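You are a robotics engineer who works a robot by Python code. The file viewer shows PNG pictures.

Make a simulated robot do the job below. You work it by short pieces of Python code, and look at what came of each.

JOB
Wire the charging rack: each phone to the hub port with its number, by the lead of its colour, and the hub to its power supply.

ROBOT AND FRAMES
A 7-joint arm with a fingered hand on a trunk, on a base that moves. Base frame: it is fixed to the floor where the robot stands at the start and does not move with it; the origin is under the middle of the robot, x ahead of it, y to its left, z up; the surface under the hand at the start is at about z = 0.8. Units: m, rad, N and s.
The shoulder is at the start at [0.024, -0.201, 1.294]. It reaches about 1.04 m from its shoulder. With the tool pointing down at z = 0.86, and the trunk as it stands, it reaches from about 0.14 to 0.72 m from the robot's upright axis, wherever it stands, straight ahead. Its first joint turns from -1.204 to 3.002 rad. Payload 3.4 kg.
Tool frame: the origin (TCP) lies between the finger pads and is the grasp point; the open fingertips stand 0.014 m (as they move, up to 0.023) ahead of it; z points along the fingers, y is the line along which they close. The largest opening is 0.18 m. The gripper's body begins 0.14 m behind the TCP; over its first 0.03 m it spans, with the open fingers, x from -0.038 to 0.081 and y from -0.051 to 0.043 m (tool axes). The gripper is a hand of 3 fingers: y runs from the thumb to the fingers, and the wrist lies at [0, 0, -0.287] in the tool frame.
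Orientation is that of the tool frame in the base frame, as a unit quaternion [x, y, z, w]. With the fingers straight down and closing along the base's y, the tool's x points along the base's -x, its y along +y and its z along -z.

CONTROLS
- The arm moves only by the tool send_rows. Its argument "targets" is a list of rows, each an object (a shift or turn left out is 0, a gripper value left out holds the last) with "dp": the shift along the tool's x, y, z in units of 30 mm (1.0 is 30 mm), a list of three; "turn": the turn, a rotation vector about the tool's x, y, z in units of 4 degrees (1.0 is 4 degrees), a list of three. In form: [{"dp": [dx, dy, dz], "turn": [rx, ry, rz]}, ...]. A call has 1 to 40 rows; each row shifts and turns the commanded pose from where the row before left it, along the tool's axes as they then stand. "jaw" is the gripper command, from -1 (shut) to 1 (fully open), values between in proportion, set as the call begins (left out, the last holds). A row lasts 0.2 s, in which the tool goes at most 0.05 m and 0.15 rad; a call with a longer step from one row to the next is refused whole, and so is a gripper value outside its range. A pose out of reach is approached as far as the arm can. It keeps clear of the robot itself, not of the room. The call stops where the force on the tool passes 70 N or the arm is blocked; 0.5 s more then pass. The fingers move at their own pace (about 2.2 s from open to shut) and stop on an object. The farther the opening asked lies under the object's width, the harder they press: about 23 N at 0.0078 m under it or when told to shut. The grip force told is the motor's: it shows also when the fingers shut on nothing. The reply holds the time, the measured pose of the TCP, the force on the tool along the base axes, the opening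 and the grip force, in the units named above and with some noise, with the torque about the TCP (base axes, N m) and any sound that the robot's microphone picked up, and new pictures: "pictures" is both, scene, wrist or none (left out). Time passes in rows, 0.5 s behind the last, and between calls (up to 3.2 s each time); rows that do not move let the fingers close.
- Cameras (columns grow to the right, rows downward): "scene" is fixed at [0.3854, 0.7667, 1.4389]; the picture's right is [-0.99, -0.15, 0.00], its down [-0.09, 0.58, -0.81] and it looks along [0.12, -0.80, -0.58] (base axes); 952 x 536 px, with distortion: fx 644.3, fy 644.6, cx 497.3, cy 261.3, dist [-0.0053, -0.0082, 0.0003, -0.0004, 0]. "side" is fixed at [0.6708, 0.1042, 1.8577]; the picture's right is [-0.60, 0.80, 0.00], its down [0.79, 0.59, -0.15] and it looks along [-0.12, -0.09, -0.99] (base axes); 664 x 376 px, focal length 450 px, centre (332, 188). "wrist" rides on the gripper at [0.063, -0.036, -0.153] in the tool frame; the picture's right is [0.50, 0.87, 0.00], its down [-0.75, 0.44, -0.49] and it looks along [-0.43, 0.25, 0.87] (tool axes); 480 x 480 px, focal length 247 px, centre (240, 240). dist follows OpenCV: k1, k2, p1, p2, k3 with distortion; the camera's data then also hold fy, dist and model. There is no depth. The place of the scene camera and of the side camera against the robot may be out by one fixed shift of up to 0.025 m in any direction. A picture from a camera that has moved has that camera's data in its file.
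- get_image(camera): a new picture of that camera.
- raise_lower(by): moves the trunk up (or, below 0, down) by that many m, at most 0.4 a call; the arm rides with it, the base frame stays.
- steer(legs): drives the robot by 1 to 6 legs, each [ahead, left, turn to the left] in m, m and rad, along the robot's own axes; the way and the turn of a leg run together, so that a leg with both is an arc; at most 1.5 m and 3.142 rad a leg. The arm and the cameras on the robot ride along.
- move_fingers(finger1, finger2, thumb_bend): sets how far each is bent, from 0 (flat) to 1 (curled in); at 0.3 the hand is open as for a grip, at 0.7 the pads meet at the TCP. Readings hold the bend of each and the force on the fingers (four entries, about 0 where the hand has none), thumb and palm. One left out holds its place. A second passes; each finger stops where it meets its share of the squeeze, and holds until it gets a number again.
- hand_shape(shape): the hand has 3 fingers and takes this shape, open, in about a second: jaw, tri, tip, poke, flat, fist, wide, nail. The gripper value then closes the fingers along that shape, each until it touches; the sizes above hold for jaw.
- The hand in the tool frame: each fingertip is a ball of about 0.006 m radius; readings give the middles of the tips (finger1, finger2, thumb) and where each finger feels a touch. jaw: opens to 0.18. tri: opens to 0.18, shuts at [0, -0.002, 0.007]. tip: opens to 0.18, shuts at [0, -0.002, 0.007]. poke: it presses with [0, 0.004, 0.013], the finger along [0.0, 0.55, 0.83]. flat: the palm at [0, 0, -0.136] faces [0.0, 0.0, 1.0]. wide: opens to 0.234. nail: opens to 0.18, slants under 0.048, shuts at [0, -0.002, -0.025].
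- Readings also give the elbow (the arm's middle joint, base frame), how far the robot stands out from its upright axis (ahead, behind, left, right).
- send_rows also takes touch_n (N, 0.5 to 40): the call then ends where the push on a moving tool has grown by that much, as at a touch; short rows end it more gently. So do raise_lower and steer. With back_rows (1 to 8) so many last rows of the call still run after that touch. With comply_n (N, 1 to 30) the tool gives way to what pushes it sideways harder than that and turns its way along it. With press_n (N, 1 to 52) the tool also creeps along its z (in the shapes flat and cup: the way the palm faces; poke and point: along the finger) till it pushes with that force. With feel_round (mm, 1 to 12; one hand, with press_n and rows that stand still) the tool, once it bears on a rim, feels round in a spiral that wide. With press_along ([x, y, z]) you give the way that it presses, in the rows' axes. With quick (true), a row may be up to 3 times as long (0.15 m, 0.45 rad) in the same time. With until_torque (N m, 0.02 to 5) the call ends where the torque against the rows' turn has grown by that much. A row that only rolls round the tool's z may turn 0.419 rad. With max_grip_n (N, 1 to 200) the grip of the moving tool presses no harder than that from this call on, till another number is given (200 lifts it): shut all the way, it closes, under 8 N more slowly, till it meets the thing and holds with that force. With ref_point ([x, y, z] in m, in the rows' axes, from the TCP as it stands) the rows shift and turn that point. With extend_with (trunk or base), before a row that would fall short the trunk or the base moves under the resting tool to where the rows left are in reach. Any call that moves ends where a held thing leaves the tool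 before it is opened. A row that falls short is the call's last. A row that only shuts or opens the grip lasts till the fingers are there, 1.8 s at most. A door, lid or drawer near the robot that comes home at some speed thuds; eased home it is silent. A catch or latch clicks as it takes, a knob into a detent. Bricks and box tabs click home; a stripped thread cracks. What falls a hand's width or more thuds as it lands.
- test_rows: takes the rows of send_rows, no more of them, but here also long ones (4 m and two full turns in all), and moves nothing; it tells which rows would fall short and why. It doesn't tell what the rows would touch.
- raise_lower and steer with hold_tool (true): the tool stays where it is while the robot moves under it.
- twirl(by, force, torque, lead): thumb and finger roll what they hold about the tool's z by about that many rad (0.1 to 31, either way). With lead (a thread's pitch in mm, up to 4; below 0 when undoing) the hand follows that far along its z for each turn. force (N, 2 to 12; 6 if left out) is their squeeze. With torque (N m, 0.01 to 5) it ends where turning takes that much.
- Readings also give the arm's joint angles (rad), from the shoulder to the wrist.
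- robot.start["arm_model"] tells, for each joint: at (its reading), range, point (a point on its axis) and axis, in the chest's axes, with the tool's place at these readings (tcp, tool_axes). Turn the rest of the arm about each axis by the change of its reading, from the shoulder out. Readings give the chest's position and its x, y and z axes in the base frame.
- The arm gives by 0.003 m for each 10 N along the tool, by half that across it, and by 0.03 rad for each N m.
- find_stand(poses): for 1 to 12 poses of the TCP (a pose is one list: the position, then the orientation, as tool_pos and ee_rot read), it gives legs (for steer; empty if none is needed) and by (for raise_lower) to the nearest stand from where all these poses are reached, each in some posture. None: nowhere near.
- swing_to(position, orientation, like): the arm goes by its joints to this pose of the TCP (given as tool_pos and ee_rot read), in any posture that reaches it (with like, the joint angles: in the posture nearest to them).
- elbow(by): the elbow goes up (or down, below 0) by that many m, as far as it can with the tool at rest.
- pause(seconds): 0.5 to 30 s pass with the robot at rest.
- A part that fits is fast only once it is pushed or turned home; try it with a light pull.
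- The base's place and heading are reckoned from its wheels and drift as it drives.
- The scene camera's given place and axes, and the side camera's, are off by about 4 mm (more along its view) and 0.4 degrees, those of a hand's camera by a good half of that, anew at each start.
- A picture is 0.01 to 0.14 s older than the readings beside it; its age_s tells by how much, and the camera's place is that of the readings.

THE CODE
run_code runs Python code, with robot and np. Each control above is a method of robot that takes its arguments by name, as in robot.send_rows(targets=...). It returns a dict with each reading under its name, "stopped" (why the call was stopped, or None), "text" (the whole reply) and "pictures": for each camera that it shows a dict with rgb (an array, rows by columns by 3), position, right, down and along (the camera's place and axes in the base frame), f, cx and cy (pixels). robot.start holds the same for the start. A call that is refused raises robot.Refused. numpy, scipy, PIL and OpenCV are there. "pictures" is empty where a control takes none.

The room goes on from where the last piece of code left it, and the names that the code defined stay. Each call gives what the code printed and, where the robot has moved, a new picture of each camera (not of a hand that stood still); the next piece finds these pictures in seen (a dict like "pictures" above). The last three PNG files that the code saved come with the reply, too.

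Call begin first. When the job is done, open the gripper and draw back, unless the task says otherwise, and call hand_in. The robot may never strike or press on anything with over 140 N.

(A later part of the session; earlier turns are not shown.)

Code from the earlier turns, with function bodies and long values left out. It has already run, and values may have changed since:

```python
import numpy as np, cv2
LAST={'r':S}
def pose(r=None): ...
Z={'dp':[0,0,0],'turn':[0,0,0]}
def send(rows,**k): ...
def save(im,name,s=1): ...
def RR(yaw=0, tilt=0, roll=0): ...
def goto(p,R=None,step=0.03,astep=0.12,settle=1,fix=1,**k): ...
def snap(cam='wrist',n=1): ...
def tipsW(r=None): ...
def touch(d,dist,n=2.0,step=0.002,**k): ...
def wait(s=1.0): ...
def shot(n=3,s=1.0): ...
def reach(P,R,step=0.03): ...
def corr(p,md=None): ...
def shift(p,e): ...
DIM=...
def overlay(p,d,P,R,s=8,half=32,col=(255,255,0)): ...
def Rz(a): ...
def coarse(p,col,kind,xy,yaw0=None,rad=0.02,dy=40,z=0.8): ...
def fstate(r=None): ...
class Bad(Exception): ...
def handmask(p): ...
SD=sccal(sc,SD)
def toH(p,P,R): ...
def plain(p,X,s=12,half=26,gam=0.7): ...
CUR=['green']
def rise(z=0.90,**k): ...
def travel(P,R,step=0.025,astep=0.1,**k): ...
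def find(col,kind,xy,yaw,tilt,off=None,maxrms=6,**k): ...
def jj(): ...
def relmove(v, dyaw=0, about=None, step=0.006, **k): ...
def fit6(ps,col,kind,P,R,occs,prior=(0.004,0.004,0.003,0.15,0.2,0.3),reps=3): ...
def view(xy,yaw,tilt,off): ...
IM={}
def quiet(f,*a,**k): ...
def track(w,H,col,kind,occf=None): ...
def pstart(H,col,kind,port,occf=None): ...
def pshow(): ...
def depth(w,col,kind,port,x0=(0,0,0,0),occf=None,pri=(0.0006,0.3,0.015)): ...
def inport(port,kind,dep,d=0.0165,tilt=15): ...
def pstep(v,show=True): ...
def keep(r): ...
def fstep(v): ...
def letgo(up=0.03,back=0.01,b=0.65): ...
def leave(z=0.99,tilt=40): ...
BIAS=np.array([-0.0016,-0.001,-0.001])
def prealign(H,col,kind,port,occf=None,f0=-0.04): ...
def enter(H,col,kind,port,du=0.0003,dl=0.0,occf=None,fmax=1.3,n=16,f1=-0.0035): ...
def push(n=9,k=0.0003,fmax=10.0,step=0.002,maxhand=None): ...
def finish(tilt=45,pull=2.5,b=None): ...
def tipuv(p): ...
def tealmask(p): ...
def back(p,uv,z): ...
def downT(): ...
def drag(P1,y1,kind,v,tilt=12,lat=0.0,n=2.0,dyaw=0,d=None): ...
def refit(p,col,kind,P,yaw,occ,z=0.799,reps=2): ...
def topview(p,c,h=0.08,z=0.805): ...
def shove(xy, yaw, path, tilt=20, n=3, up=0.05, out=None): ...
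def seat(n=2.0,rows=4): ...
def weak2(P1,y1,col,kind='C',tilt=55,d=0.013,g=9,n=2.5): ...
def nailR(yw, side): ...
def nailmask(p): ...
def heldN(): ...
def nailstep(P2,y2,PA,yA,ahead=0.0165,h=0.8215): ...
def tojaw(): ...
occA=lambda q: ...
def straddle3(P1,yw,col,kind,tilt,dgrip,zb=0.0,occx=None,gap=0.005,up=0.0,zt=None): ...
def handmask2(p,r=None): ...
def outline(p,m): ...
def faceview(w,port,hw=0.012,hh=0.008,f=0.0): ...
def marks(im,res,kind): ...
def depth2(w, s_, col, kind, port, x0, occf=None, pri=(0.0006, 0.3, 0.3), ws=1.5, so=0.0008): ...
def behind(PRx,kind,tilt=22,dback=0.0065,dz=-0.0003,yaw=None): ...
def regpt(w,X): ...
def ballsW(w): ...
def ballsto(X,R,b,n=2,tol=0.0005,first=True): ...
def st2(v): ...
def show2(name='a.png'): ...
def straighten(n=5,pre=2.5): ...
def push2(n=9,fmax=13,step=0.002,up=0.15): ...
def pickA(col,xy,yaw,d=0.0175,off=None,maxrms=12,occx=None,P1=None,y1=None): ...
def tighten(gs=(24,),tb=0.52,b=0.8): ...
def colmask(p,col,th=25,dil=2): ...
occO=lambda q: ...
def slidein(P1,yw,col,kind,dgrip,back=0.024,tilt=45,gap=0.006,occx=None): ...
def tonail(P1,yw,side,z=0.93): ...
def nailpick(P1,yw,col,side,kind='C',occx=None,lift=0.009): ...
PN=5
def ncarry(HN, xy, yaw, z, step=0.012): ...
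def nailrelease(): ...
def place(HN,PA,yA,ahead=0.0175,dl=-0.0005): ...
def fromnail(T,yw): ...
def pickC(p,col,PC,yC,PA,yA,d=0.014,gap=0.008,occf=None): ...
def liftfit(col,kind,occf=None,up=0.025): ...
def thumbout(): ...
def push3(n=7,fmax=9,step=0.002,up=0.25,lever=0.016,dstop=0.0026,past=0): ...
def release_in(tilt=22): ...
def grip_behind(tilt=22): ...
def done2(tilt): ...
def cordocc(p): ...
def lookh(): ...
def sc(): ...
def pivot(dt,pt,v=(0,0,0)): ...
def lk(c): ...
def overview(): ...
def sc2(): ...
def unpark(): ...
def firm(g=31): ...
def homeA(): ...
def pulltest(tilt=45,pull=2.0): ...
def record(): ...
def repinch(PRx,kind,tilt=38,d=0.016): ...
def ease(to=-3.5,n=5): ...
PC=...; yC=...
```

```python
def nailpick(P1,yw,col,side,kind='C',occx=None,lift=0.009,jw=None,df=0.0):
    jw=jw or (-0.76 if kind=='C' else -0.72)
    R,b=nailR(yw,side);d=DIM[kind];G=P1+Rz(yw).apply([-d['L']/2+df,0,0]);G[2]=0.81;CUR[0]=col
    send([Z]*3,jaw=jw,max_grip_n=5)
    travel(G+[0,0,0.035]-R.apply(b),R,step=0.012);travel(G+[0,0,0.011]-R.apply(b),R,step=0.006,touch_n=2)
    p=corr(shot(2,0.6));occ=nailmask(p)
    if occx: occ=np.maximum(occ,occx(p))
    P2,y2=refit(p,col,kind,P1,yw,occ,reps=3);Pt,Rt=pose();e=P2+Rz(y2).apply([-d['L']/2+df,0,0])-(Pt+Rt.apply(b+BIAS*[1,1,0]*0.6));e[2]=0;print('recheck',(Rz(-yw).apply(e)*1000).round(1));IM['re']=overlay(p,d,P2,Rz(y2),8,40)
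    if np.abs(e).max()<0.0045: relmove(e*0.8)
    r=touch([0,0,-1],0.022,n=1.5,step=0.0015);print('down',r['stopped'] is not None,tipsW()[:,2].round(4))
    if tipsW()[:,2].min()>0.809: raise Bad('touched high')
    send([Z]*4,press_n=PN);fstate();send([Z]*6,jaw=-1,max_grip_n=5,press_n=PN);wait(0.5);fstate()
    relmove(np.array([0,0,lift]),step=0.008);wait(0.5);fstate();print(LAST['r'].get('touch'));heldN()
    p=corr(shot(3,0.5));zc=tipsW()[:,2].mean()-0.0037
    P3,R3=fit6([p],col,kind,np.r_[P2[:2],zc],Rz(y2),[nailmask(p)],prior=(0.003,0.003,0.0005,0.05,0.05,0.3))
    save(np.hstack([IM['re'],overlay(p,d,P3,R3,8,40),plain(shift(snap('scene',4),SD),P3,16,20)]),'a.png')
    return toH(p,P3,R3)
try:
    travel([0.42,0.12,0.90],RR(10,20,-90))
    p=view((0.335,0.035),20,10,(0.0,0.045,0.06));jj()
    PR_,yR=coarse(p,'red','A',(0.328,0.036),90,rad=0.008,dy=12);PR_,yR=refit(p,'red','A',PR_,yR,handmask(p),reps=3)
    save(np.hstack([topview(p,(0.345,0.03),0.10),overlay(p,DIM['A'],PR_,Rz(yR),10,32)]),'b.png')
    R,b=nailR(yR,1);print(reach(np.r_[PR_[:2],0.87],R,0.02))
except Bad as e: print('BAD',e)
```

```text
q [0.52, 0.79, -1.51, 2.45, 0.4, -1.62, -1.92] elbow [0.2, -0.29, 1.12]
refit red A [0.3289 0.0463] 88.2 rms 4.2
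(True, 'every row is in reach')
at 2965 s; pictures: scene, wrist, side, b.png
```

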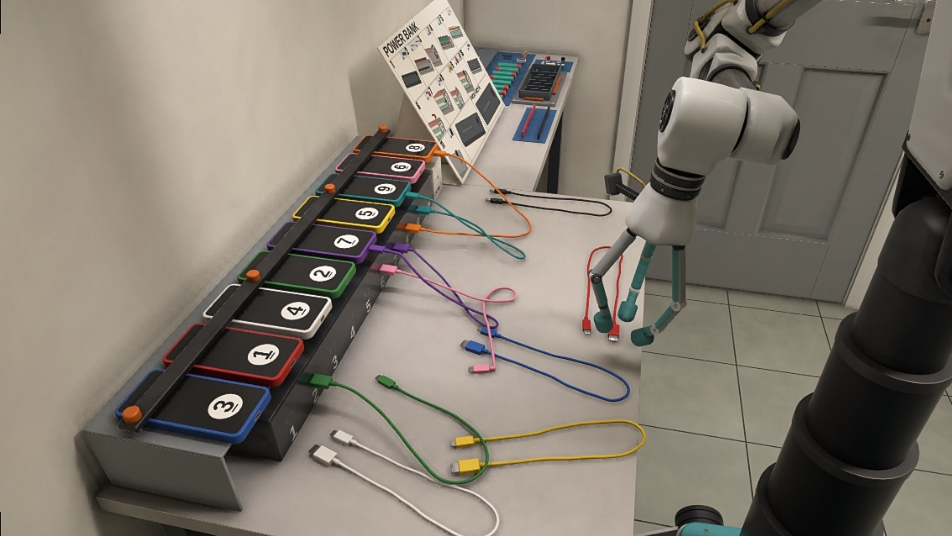

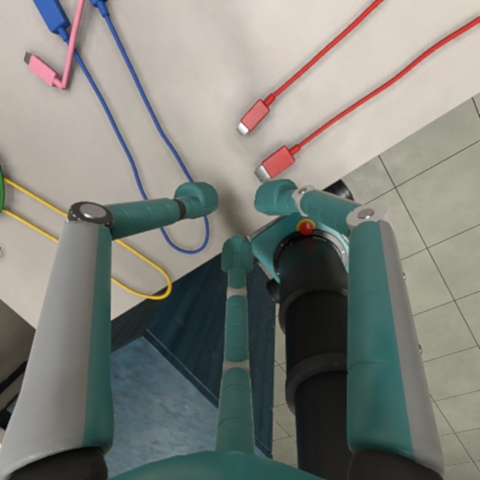

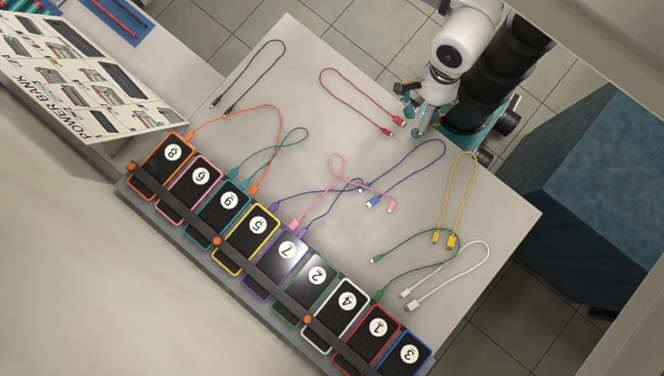

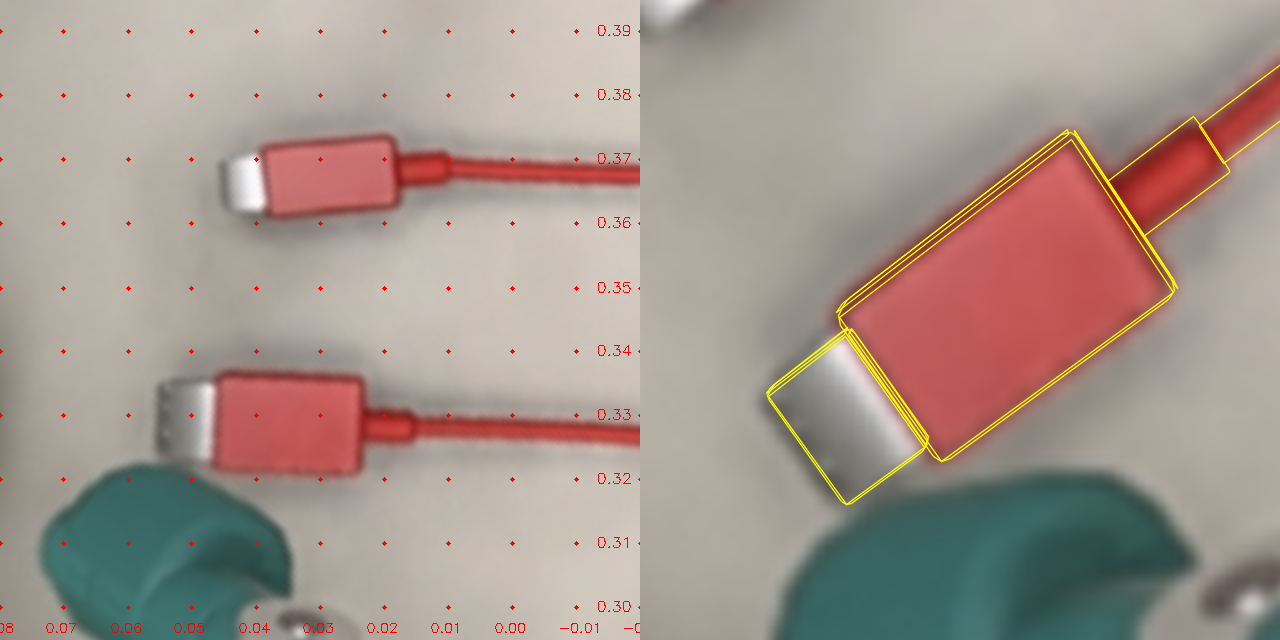

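```python
try:
    tonail(PR_+[0.03,0,0],yR,1,z=0.91)
    HN=nailpick(PR_,yR,'red',1,kind='A')
except Bad as e: print('BAD',e)
jj()
```

```text
q [0.64, 0.79, -1.3, 2.48, 0.83, -1.78, -2.64] elbow [0.22, -0.3, 1.15]
refit red A [0.3271 0.0445] 90.0 rms 8.7
recheck [-4.6  2.1  0. ]
down True [0.8078 0.8084 0.808 ]
tips [[16.7, 9.9, -24.6], [-16.4, 10.2, -25.2], [-0.4, -19.0, -24.8]] f 0.0 0.1 3.9 g 0.0 w 0.0257 F [-0.54, 0.37, 3.26] z 0.7832
tips [[11.7, 6.5, -26.3], [-15.2, 8.7, -25.2], [-0.3, -12.1, -26.1]] f 3.5 7.9 6.0 g 4.9 w 0.0173 F [0.05, 1.12, 4.05] z 0.7805
tips [[12.3, 7.0, -26.1], [-16.4, 8.6, -24.5], [-0.3, -12.1, -26.1]] f 3.0 6.2 3.3 g 5.3 w 0.0168 F [-0.07, -0.68, 0.12] z 0.787
[[0.0062, 0.0078, -0.0225], [-0.0113, 0.0082, -0.0238], [-0.0033, -0.009, -0.0253]]
pose [0.3268 0.0442 0.8087] yaw,pitch(down),roll [80.9 -1.8 -1.7] rms 9.5
q [0.51, 0.79, -1.44, 2.23, 0.6, -1.52, -2.75] elbow [0.19, -0.29, 1.12]
at 2985 s; pictures: scene, wrist, side, a.png
```

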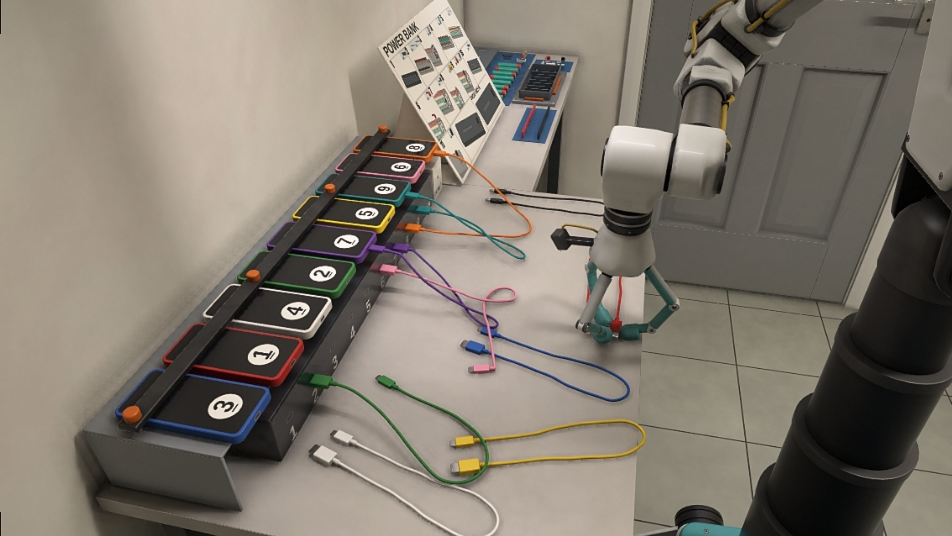

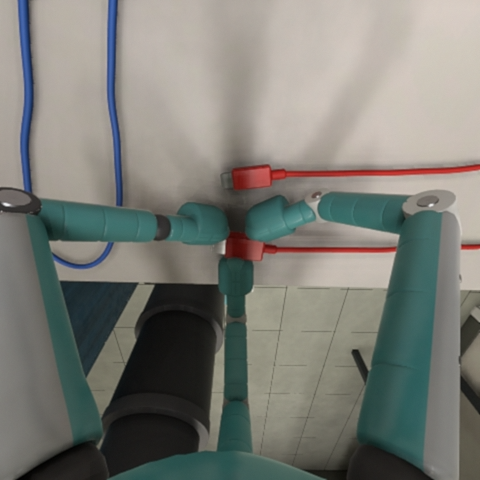

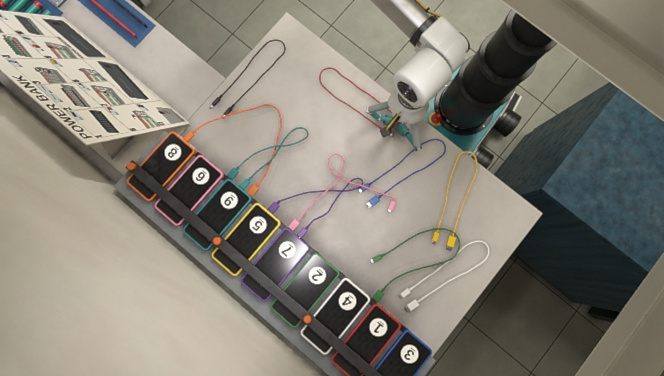

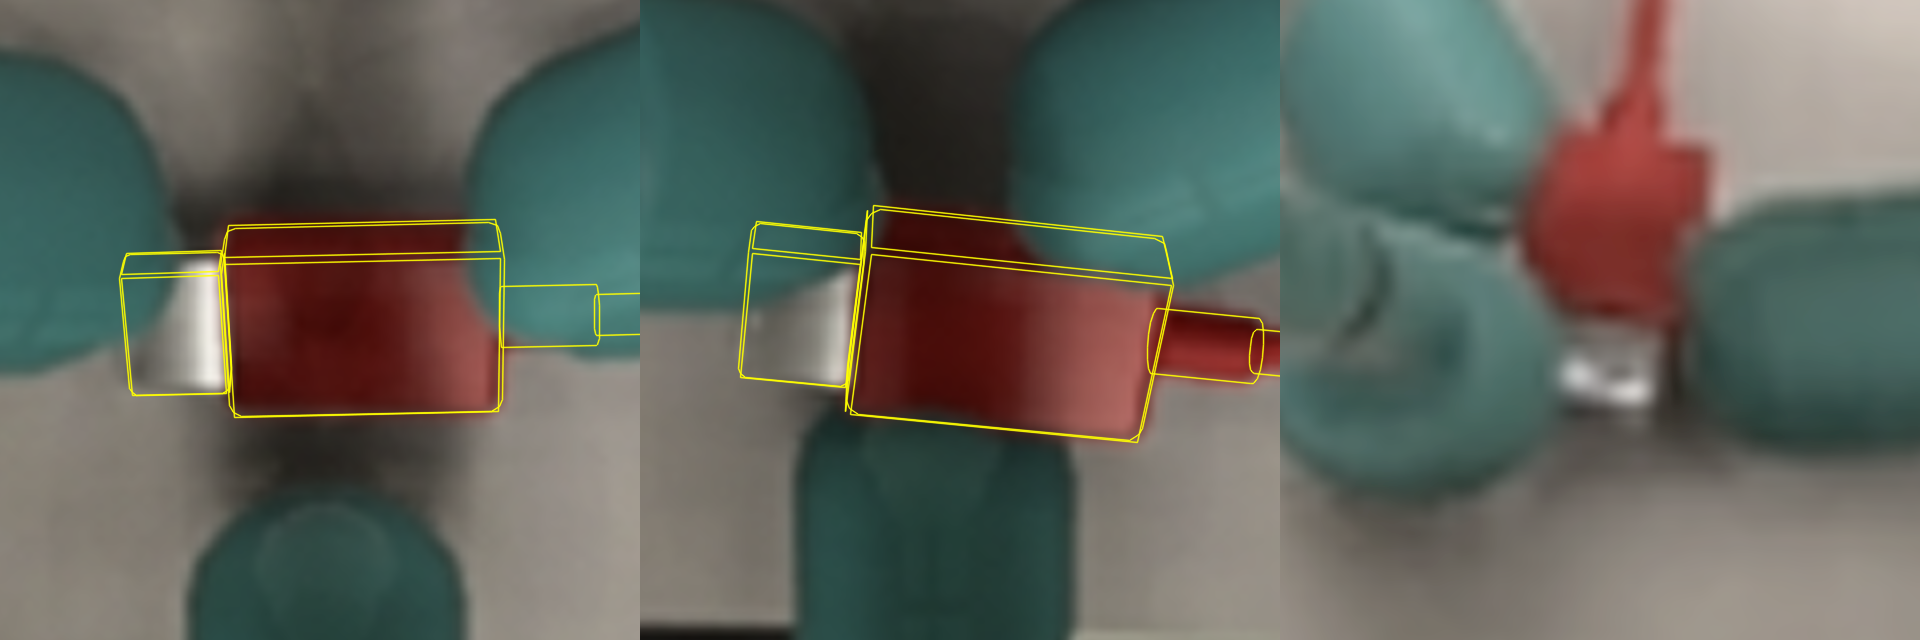

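```python
def naildown(jw=-0.68):
    r=touch([0,0,-1],0.03,n=1.2,step=0.0015);print('down',r['stopped'] is not None,tipsW()[:,2].round(4))
    send([Z]*5,jaw=jw);fstate()
    P,R=pose();goto(P+[0,0,0.012],R,fix=0,step=0.004);P,R=pose();goto(P+[0,0,0.04],R,fix=0,step=0.012)
try:
    ncarry(HN,(0.335,0.044),80,0.828);ncarry(HN,(0.41,0.0),50,0.828);ncarry(HN,(0.46,-0.072),3,0.822);jj()
    save(snap('scene',2)['rgb'][150:420,400:700].repeat(2,0).repeat(2,1),'b.png')
    naildown()
except Bad as e: print('BAD',e)
```

```text
tips [[11.4, 7.4, -25.1], [-15.7, 7.9, -24.8], [-0.3, -12.1, -26.1]] f 2.5 5.9 3.8 g 5.1 w 0.0158 F [0.8, -0.3, -0.1] z 0.807
tips [[11.4, 7.4, -25.1], [-15.8, 6.4, -25.3], [-0.3, -12.1, -26.1]] f 3.1 5.8 3.3 g 5.0 w 0.0164 F [-0.7, 0.3, 0.2] z 0.805
tips [[11.9, 6.6, -25.1], [-14.8, 8.0, -24.2], [-0.3, -12.1, -26.1]] f 3.0 5.4 2.8 g 4.8 w 0.0164 F [-0.3, 0.0, 0.1] z 0.7997
q [0.44, 0.85, -1.01, 2.0, 0.8, -1.5, -1.84] elbow [0.18, -0.32, 1.14]
down True [0.8093 0.8088 0.8108]
tips [[18.0, 9.4, -25.0], [-18.1, 9.9, -24.8], [-0.1, -20.2, -25.2]] f 0.1 0.0 0.0 g 0.1 w 0.0282 F [0.12, 0.06, 0.1] z 0.7846
at 3002 s; pictures: scene, wrist, side, b.png
```

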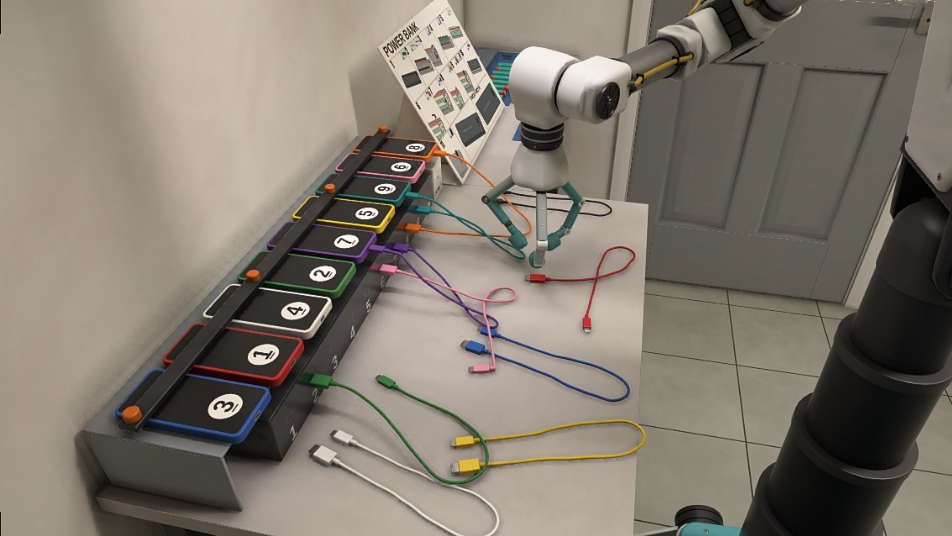

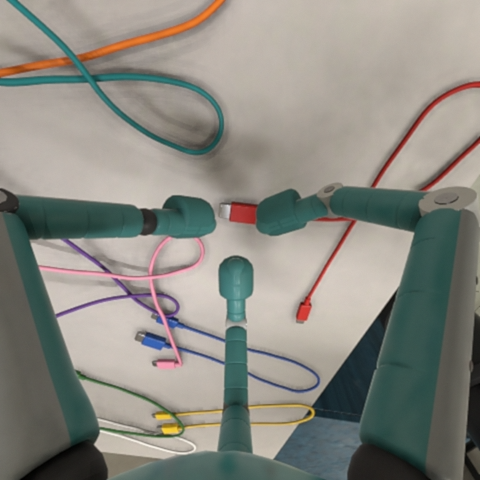

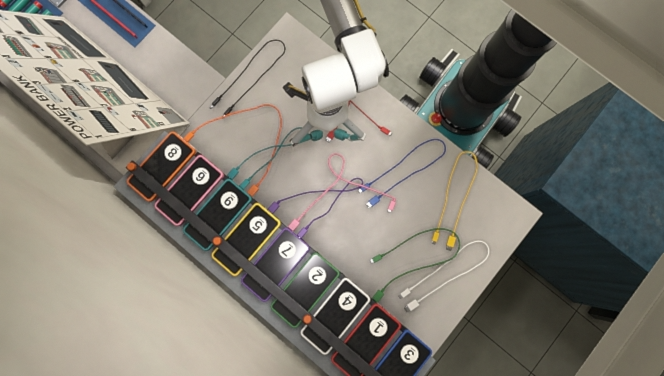

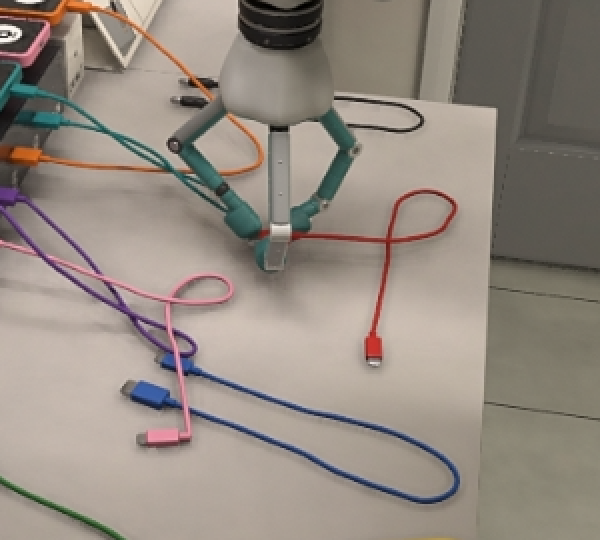

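```python
try:
    p=corr(shot(2,0.5));PA,yA=coarse(p,'red','A',(0.448,-0.072),3,rad=0.012,dy=20);PA,yA=refit(p,'red','A',PA,yA,nailmask(p),reps=3);PRED=(PA,yA)
    rise(0.88);R,b=nailR(yC,1);travel(np.r_[PC[:2]+[-0.02,0],0.88],R);jj()
    HN=nailpick(PC,yC,'pink',1,df=0.0008)
except Bad as e: print('BAD',e)
```

```text
refit red A [ 0.4588 -0.0714] 3.9 rms 4.4
q [0.71, 0.38, -1.15, 1.89, 0.82, -1.82, -1.6] elbow [0.3, -0.16, 1.1]
refit pink C [0.5125 0.1433] 11.4 rms 3.1
recheck [-0.8  2.2  0. ]
down True [0.8095 0.8091 0.8098]
BAD touched high
at 3014 s; pictures: scene, wrist, side
```

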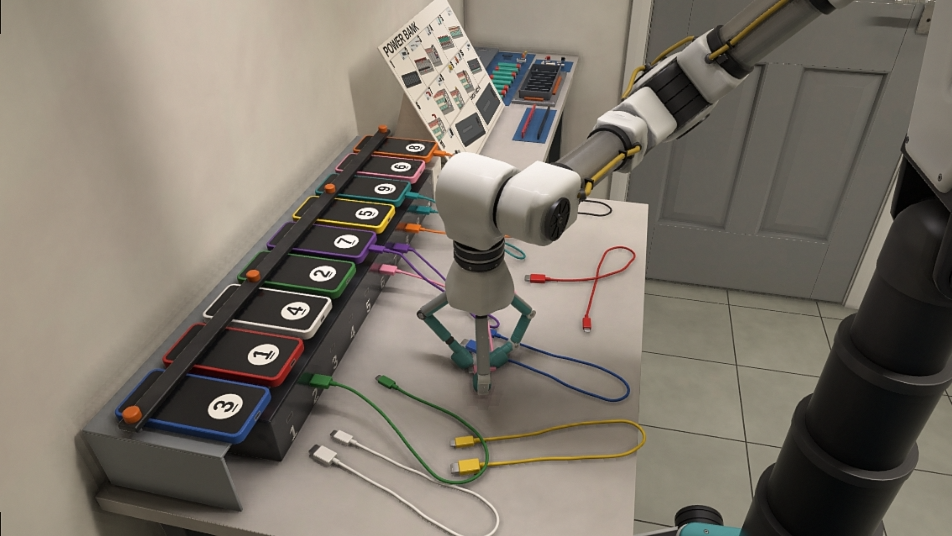

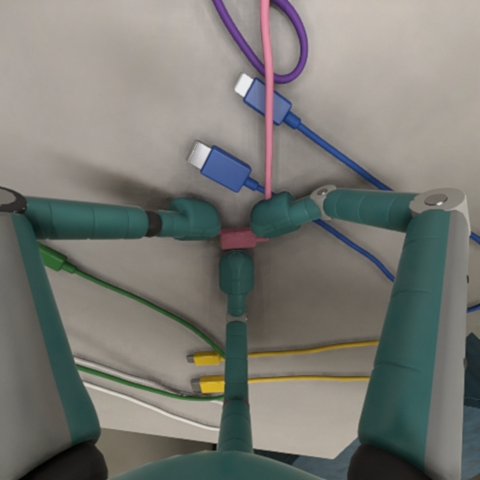

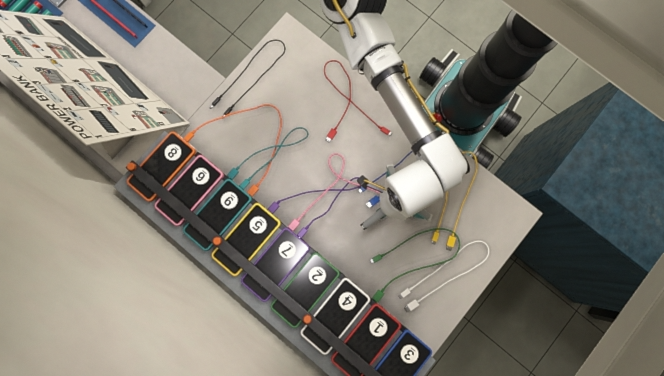

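```python
send([Z]*4,press_n=PN);wait(0.5);fstate();print(tipsW()[:,2].round(4),LAST['r'].get('touch'))
p=corr(shot(2,0.5));save(np.hstack([plain(p,PC-Rz(yC).apply([0.01,0,0]),8,40),plain(shift(snap('scene',4),SD),PC,16,20)]),'a.png')
```

```text
tips [[14.4, 8.3, -24.3], [-14.8, 8.1, -24.3], [0.4, -16.8, -24.9]] f 0.2 0.1 0.0 g 0.1 w 0.0223 F [0.03, -0.17, 3.54] z 0.7837
[0.808  0.8079 0.8086] None
at 3016 s; pictures: scene, wrist, side, a.png
```

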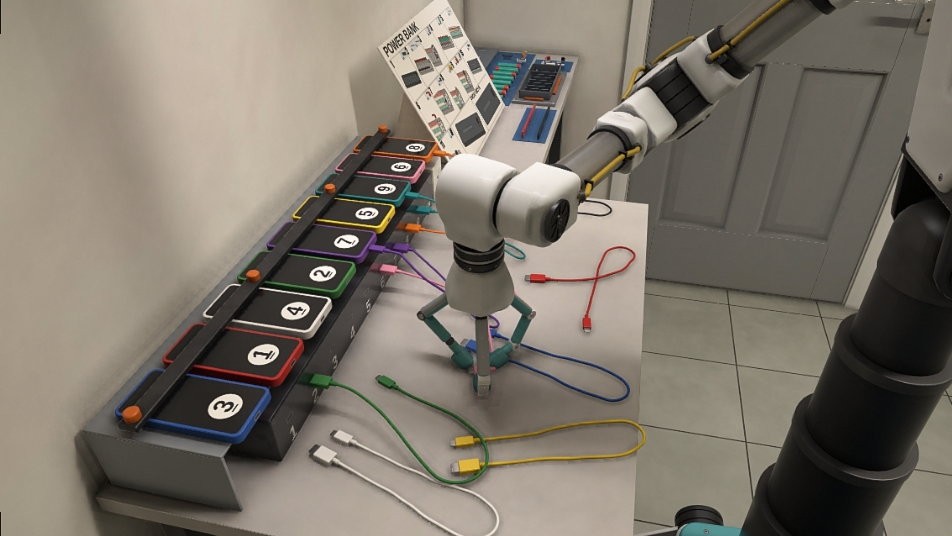

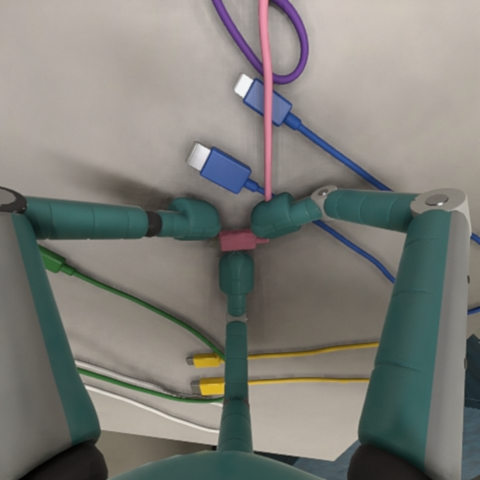

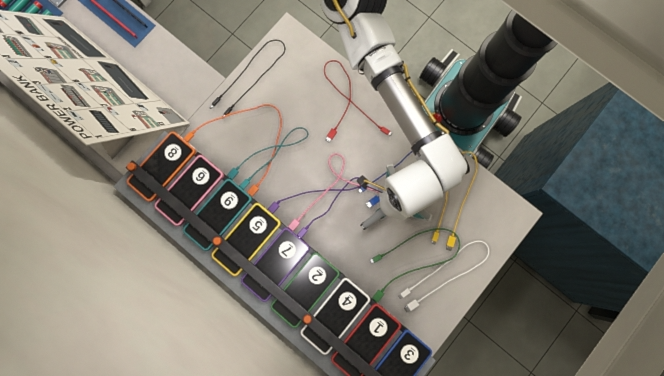

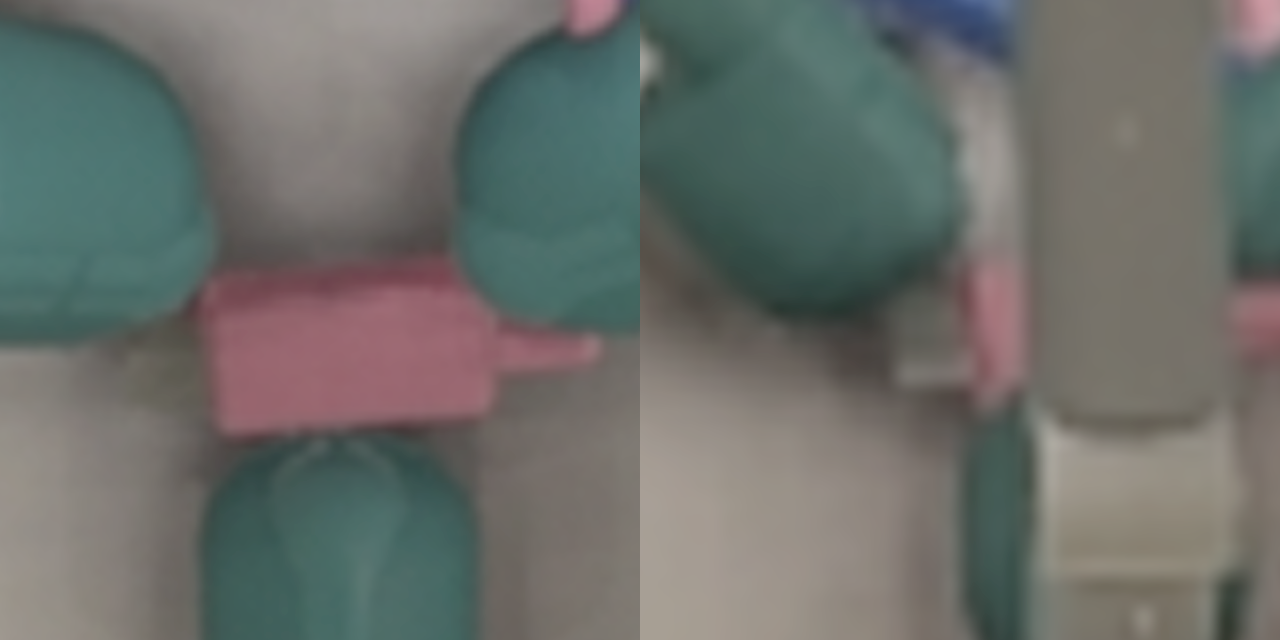

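```python
def nailR(yw,side):
    # side=1: single finger on the left; 2: single finger on the right; -1: thumb on the right
    roll,e={1:(-60,[-0.866,0.5,0]),2:(-120,[0.866,0.5,0]),-1:(0,[0,-1.,0])}[side]
    return RR(np.degrees(yw),0,roll),np.array(e)*0.0035+[0,0,-0.025]
P,R=pose();goto(P+[0,0,0.015],R,fix=0,step=0.005);P,R=pose();goto(P+[0,0,0.025],R,fix=0,step=0.012)
try:
    PC=np.array([0.5125,0.1433,0.8018]);yC=np.radians(11.4)
    HN=nailpick(PC,yC,'pink',2);jj()
except Bad as e: print('BAD',e)
```

```text
refit pink C [0.5083 0.146 ] 17.6 rms 8.7
recheck [-4.2  1.8  0. ]
down True [0.8077 0.8065 0.8071]
tips [[13.9, 9.1, -25.1], [-14.8, 8.1, -24.3], [0.4, -16.8, -24.9]] f 2.4 0.0 3.0 g 0.1 w 0.0214 F [-0.06, -0.35, 3.53] z 0.7817
tips [[12.0, 7.4, -24.4], [-10.2, 5.8, -25.9], [0.2, -12.2, -25.4]] f 7.4 2.4 6.2 g 4.9 w 0.0149 F [-0.55, 0.84, 5.18] z 0.7804
tips [[11.6, 5.7, -24.9], [-9.8, 7.1, -25.1], [0.0, -13.3, -24.8]] f 3.9 1.7 3.6 g 3.5 w 0.0142 F [-0.21, 0.05, 0.41] z 0.7876
[[0.0083, 0.0048, -0.0235], [-0.005, 0.0081, -0.0245], [0.0018, -0.0107, -0.0209]]
pose [0.5053 0.1469 0.809 ] yaw,pitch(down),roll [22.8  4.1  0.6] rms 7.1
q [0.8, 0.4, -1.44, 1.72, 0.84, -1.49, -2.57] elbow [0.31, -0.17, 1.13]
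at 3032 s; pictures: scene, wrist, side, a.png
```

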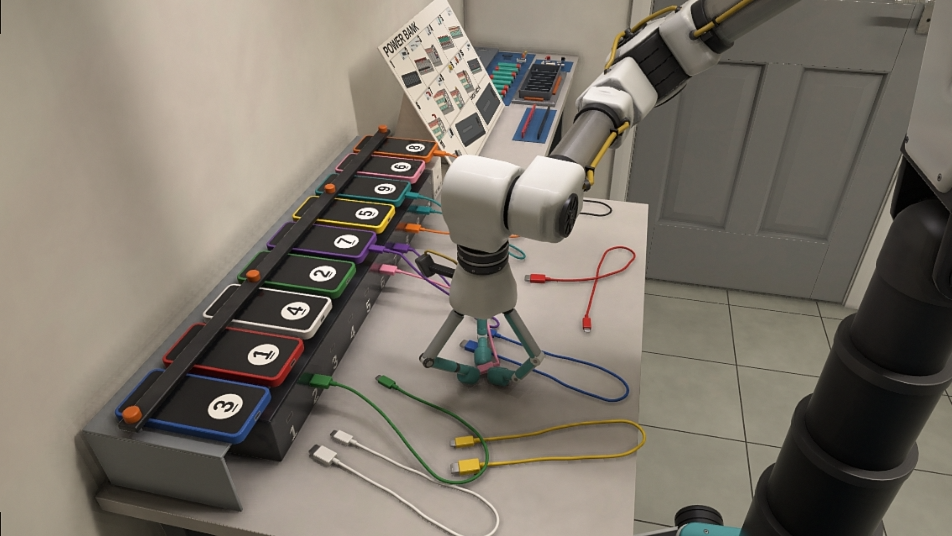

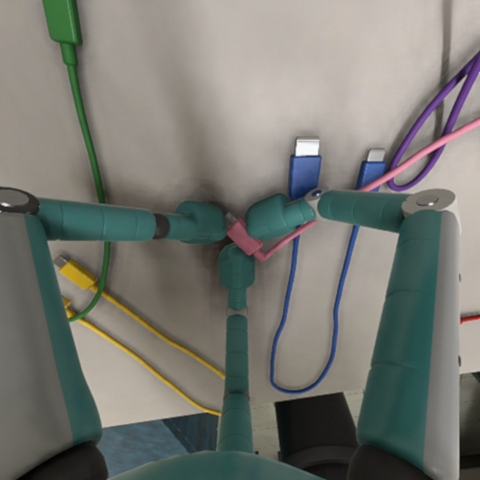

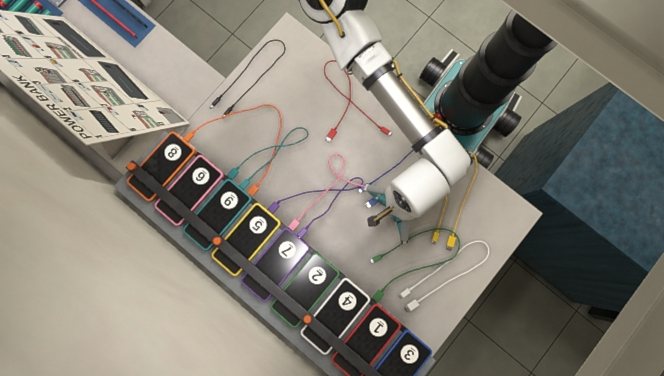

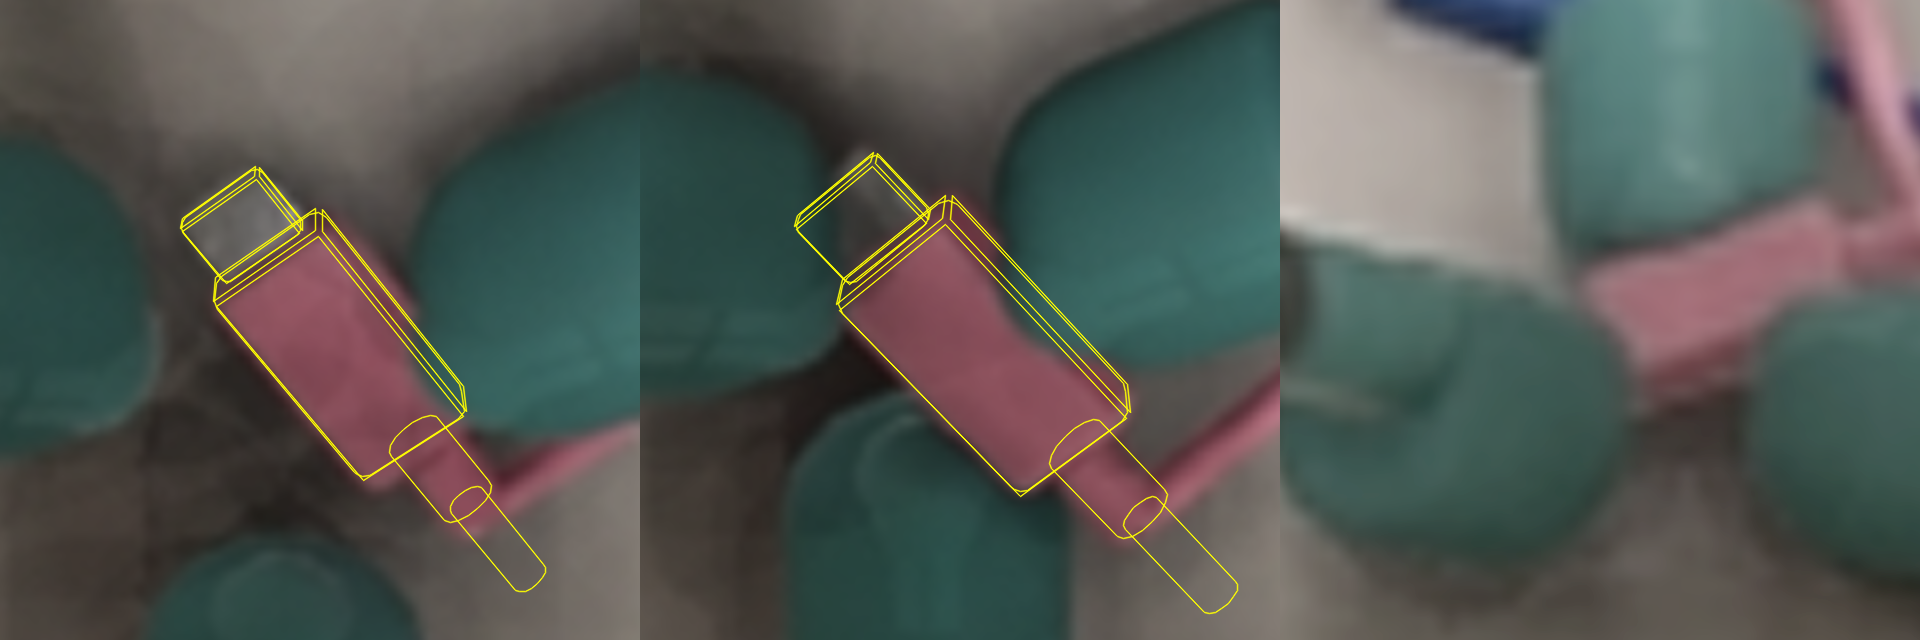

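```python
ims=[]
def sc3(): return np.ascontiguousarray(snap('scene',1)['rgb'][170:410,380:680].repeat(2,0).repeat(2,1))
try:
    ncarry(HN,(0.52,0.14),15,0.835);ncarry(HN,(0.545,0.06),8,0.855);ims.append(sc3())
    ncarry(HN,(0.55,-0.01),5,0.858);ims.append(sc3())
    ncarry(HN,(0.535,-0.07),4,0.852);ims.append(sc3());jj()
except Bad as e: print('BAD',e)
save(np.hstack(ims),'b.png')
```

```text
tips [[12.1, 7.2, -24.6], [-9.8, 7.1, -25.1], [0.0, -13.3, -24.8]] f 4.5 2.7 2.4 g 5.2 w 0.0141 F [1.0, -0.2, 0.0] z 0.8139
tips [[12.1, 7.2, -24.6], [-9.8, 7.1, -25.1], [-0.8, -12.0, -25.3]] f 4.8 2.7 2.5 g 4.8 w 0.015 F [0.3, -0.6, -0.4] z 0.8329
tips [[12.1, 7.2, -24.6], [-9.8, 7.1, -25.1], [0.2, -12.5, -25.8]] f 5.1 2.9 2.3 g 5.0 w 0.0146 F [0.2, -0.3, -0.8] z 0.8348
tips [[12.1, 7.2, -24.6], [-9.8, 7.1, -25.1], [0.2, -12.5, -25.8]] f 5.1 2.9 2.3 g 5.4 w 0.0146 F [0.2, -0.3, -0.2] z 0.8309
q [0.78, 0.82, -1.25, 1.86, 0.99, -1.45, -2.55] elbow [0.25, -0.31, 1.18]
at 3040 s; pictures: scene, wrist, side, b.png
```

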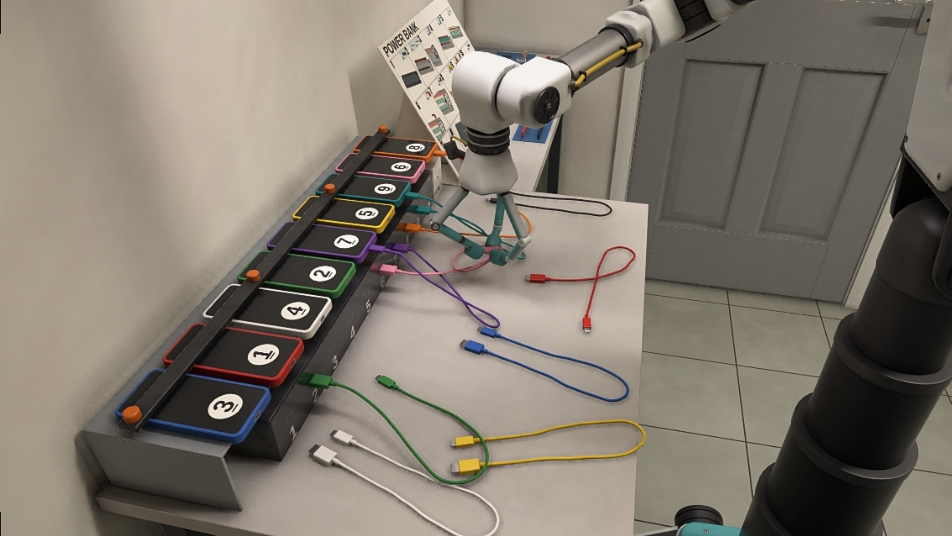

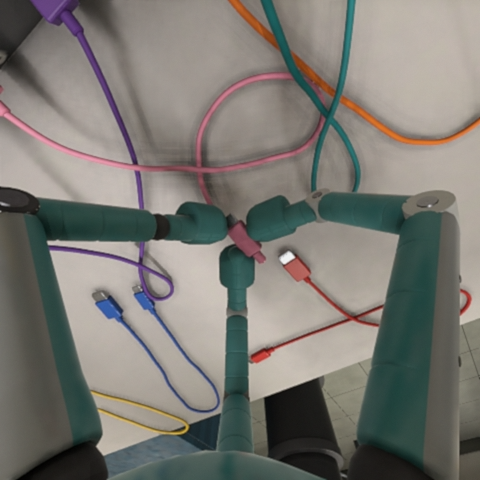

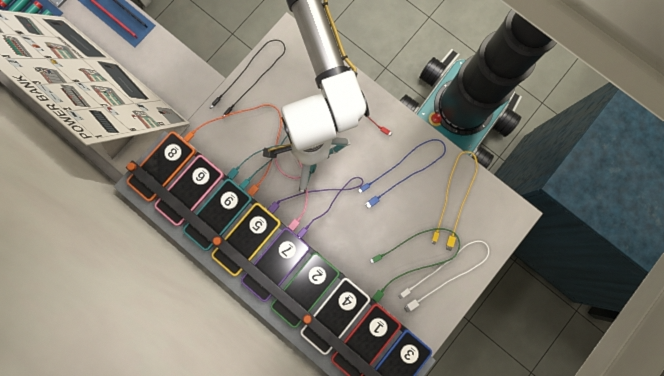

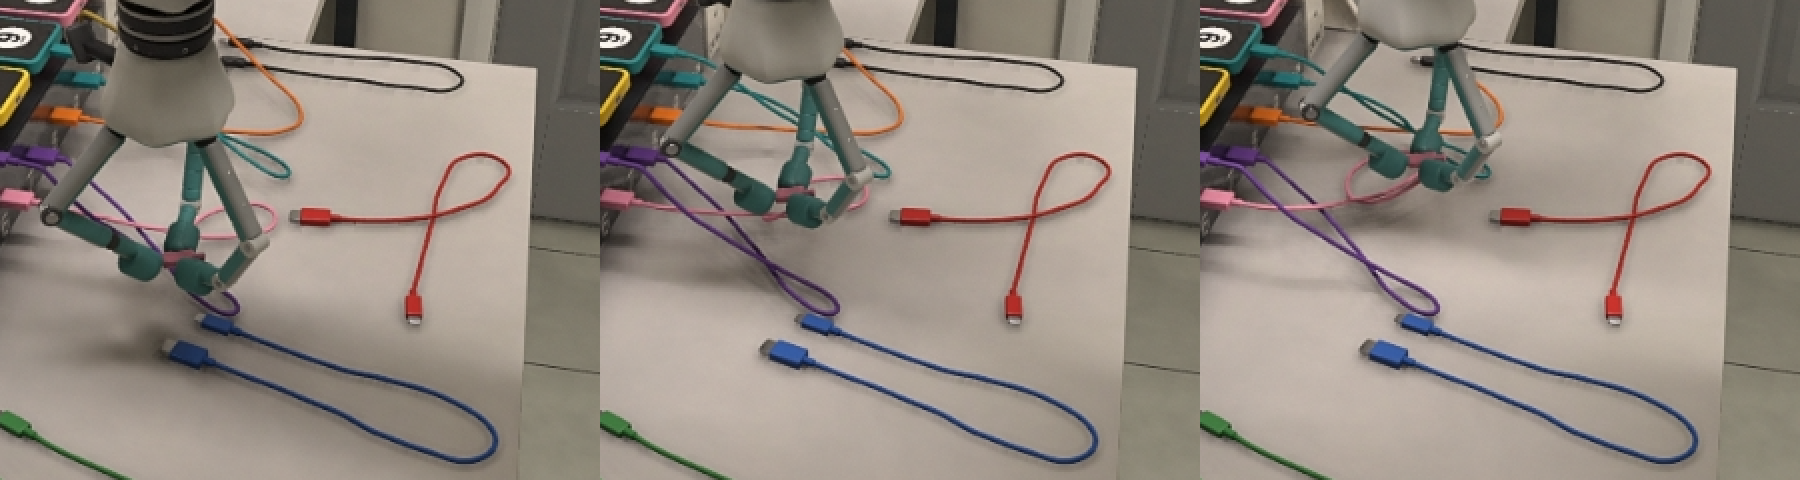

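```python
ims=[]
try:
    ncarry(HN,(0.55,-0.01),5,0.858);ncarry(HN,(0.565,0.06),8,0.85);ncarry(HN,(0.585,0.135),10,0.835);ims.append(sc3())
    ncarry(HN,(0.565,0.125),5,0.825);ims.append(sc3());jj()
    p=corr(shot(2,0.5));ims.append(cv2.resize(topview(p,(0.52,0.06),0.2,0.81),(480,480)))
except Bad as e: print('BAD',e)
save(np.hstack(ims),'b.png')
```

```text
tips [[12.1, 7.2, -24.6], [-10.6, 6.4, -25.9], [0.2, -12.5, -25.8]] f 5.3 3.2 2.6 g 5.1 w 0.0147 F [0.3, -0.8, -0.3] z 0.8353
tips [[12.1, 7.2, -24.6], [-10.6, 6.4, -25.9], [0.2, -12.5, -25.8]] f 5.3 3.2 2.4 g 5.2 w 0.0147 F [0.5, -0.1, -0.7] z 0.8265
tips [[12.1, 7.2, -24.6], [-10.6, 6.4, -25.9], [0.2, -12.5, -25.8]] f 5.4 3.2 2.4 g 4.8 w 0.0147 F [0.4, -0.2, -0.4] z 0.8108
tips [[12.1, 7.2, -24.6], [-10.6, 6.4, -25.9], [0.2, -12.5, -25.8]] f 5.3 3.3 2.4 g 4.9 w 0.0147 F [0.2, 0.1, -0.1] z 0.8014
q [0.84, 0.38, -1.35, 1.58, 0.9, -1.5, -2.41] elbow [0.32, -0.16, 1.14]
at 3049 s; pictures: scene, wrist, side, b.png
```

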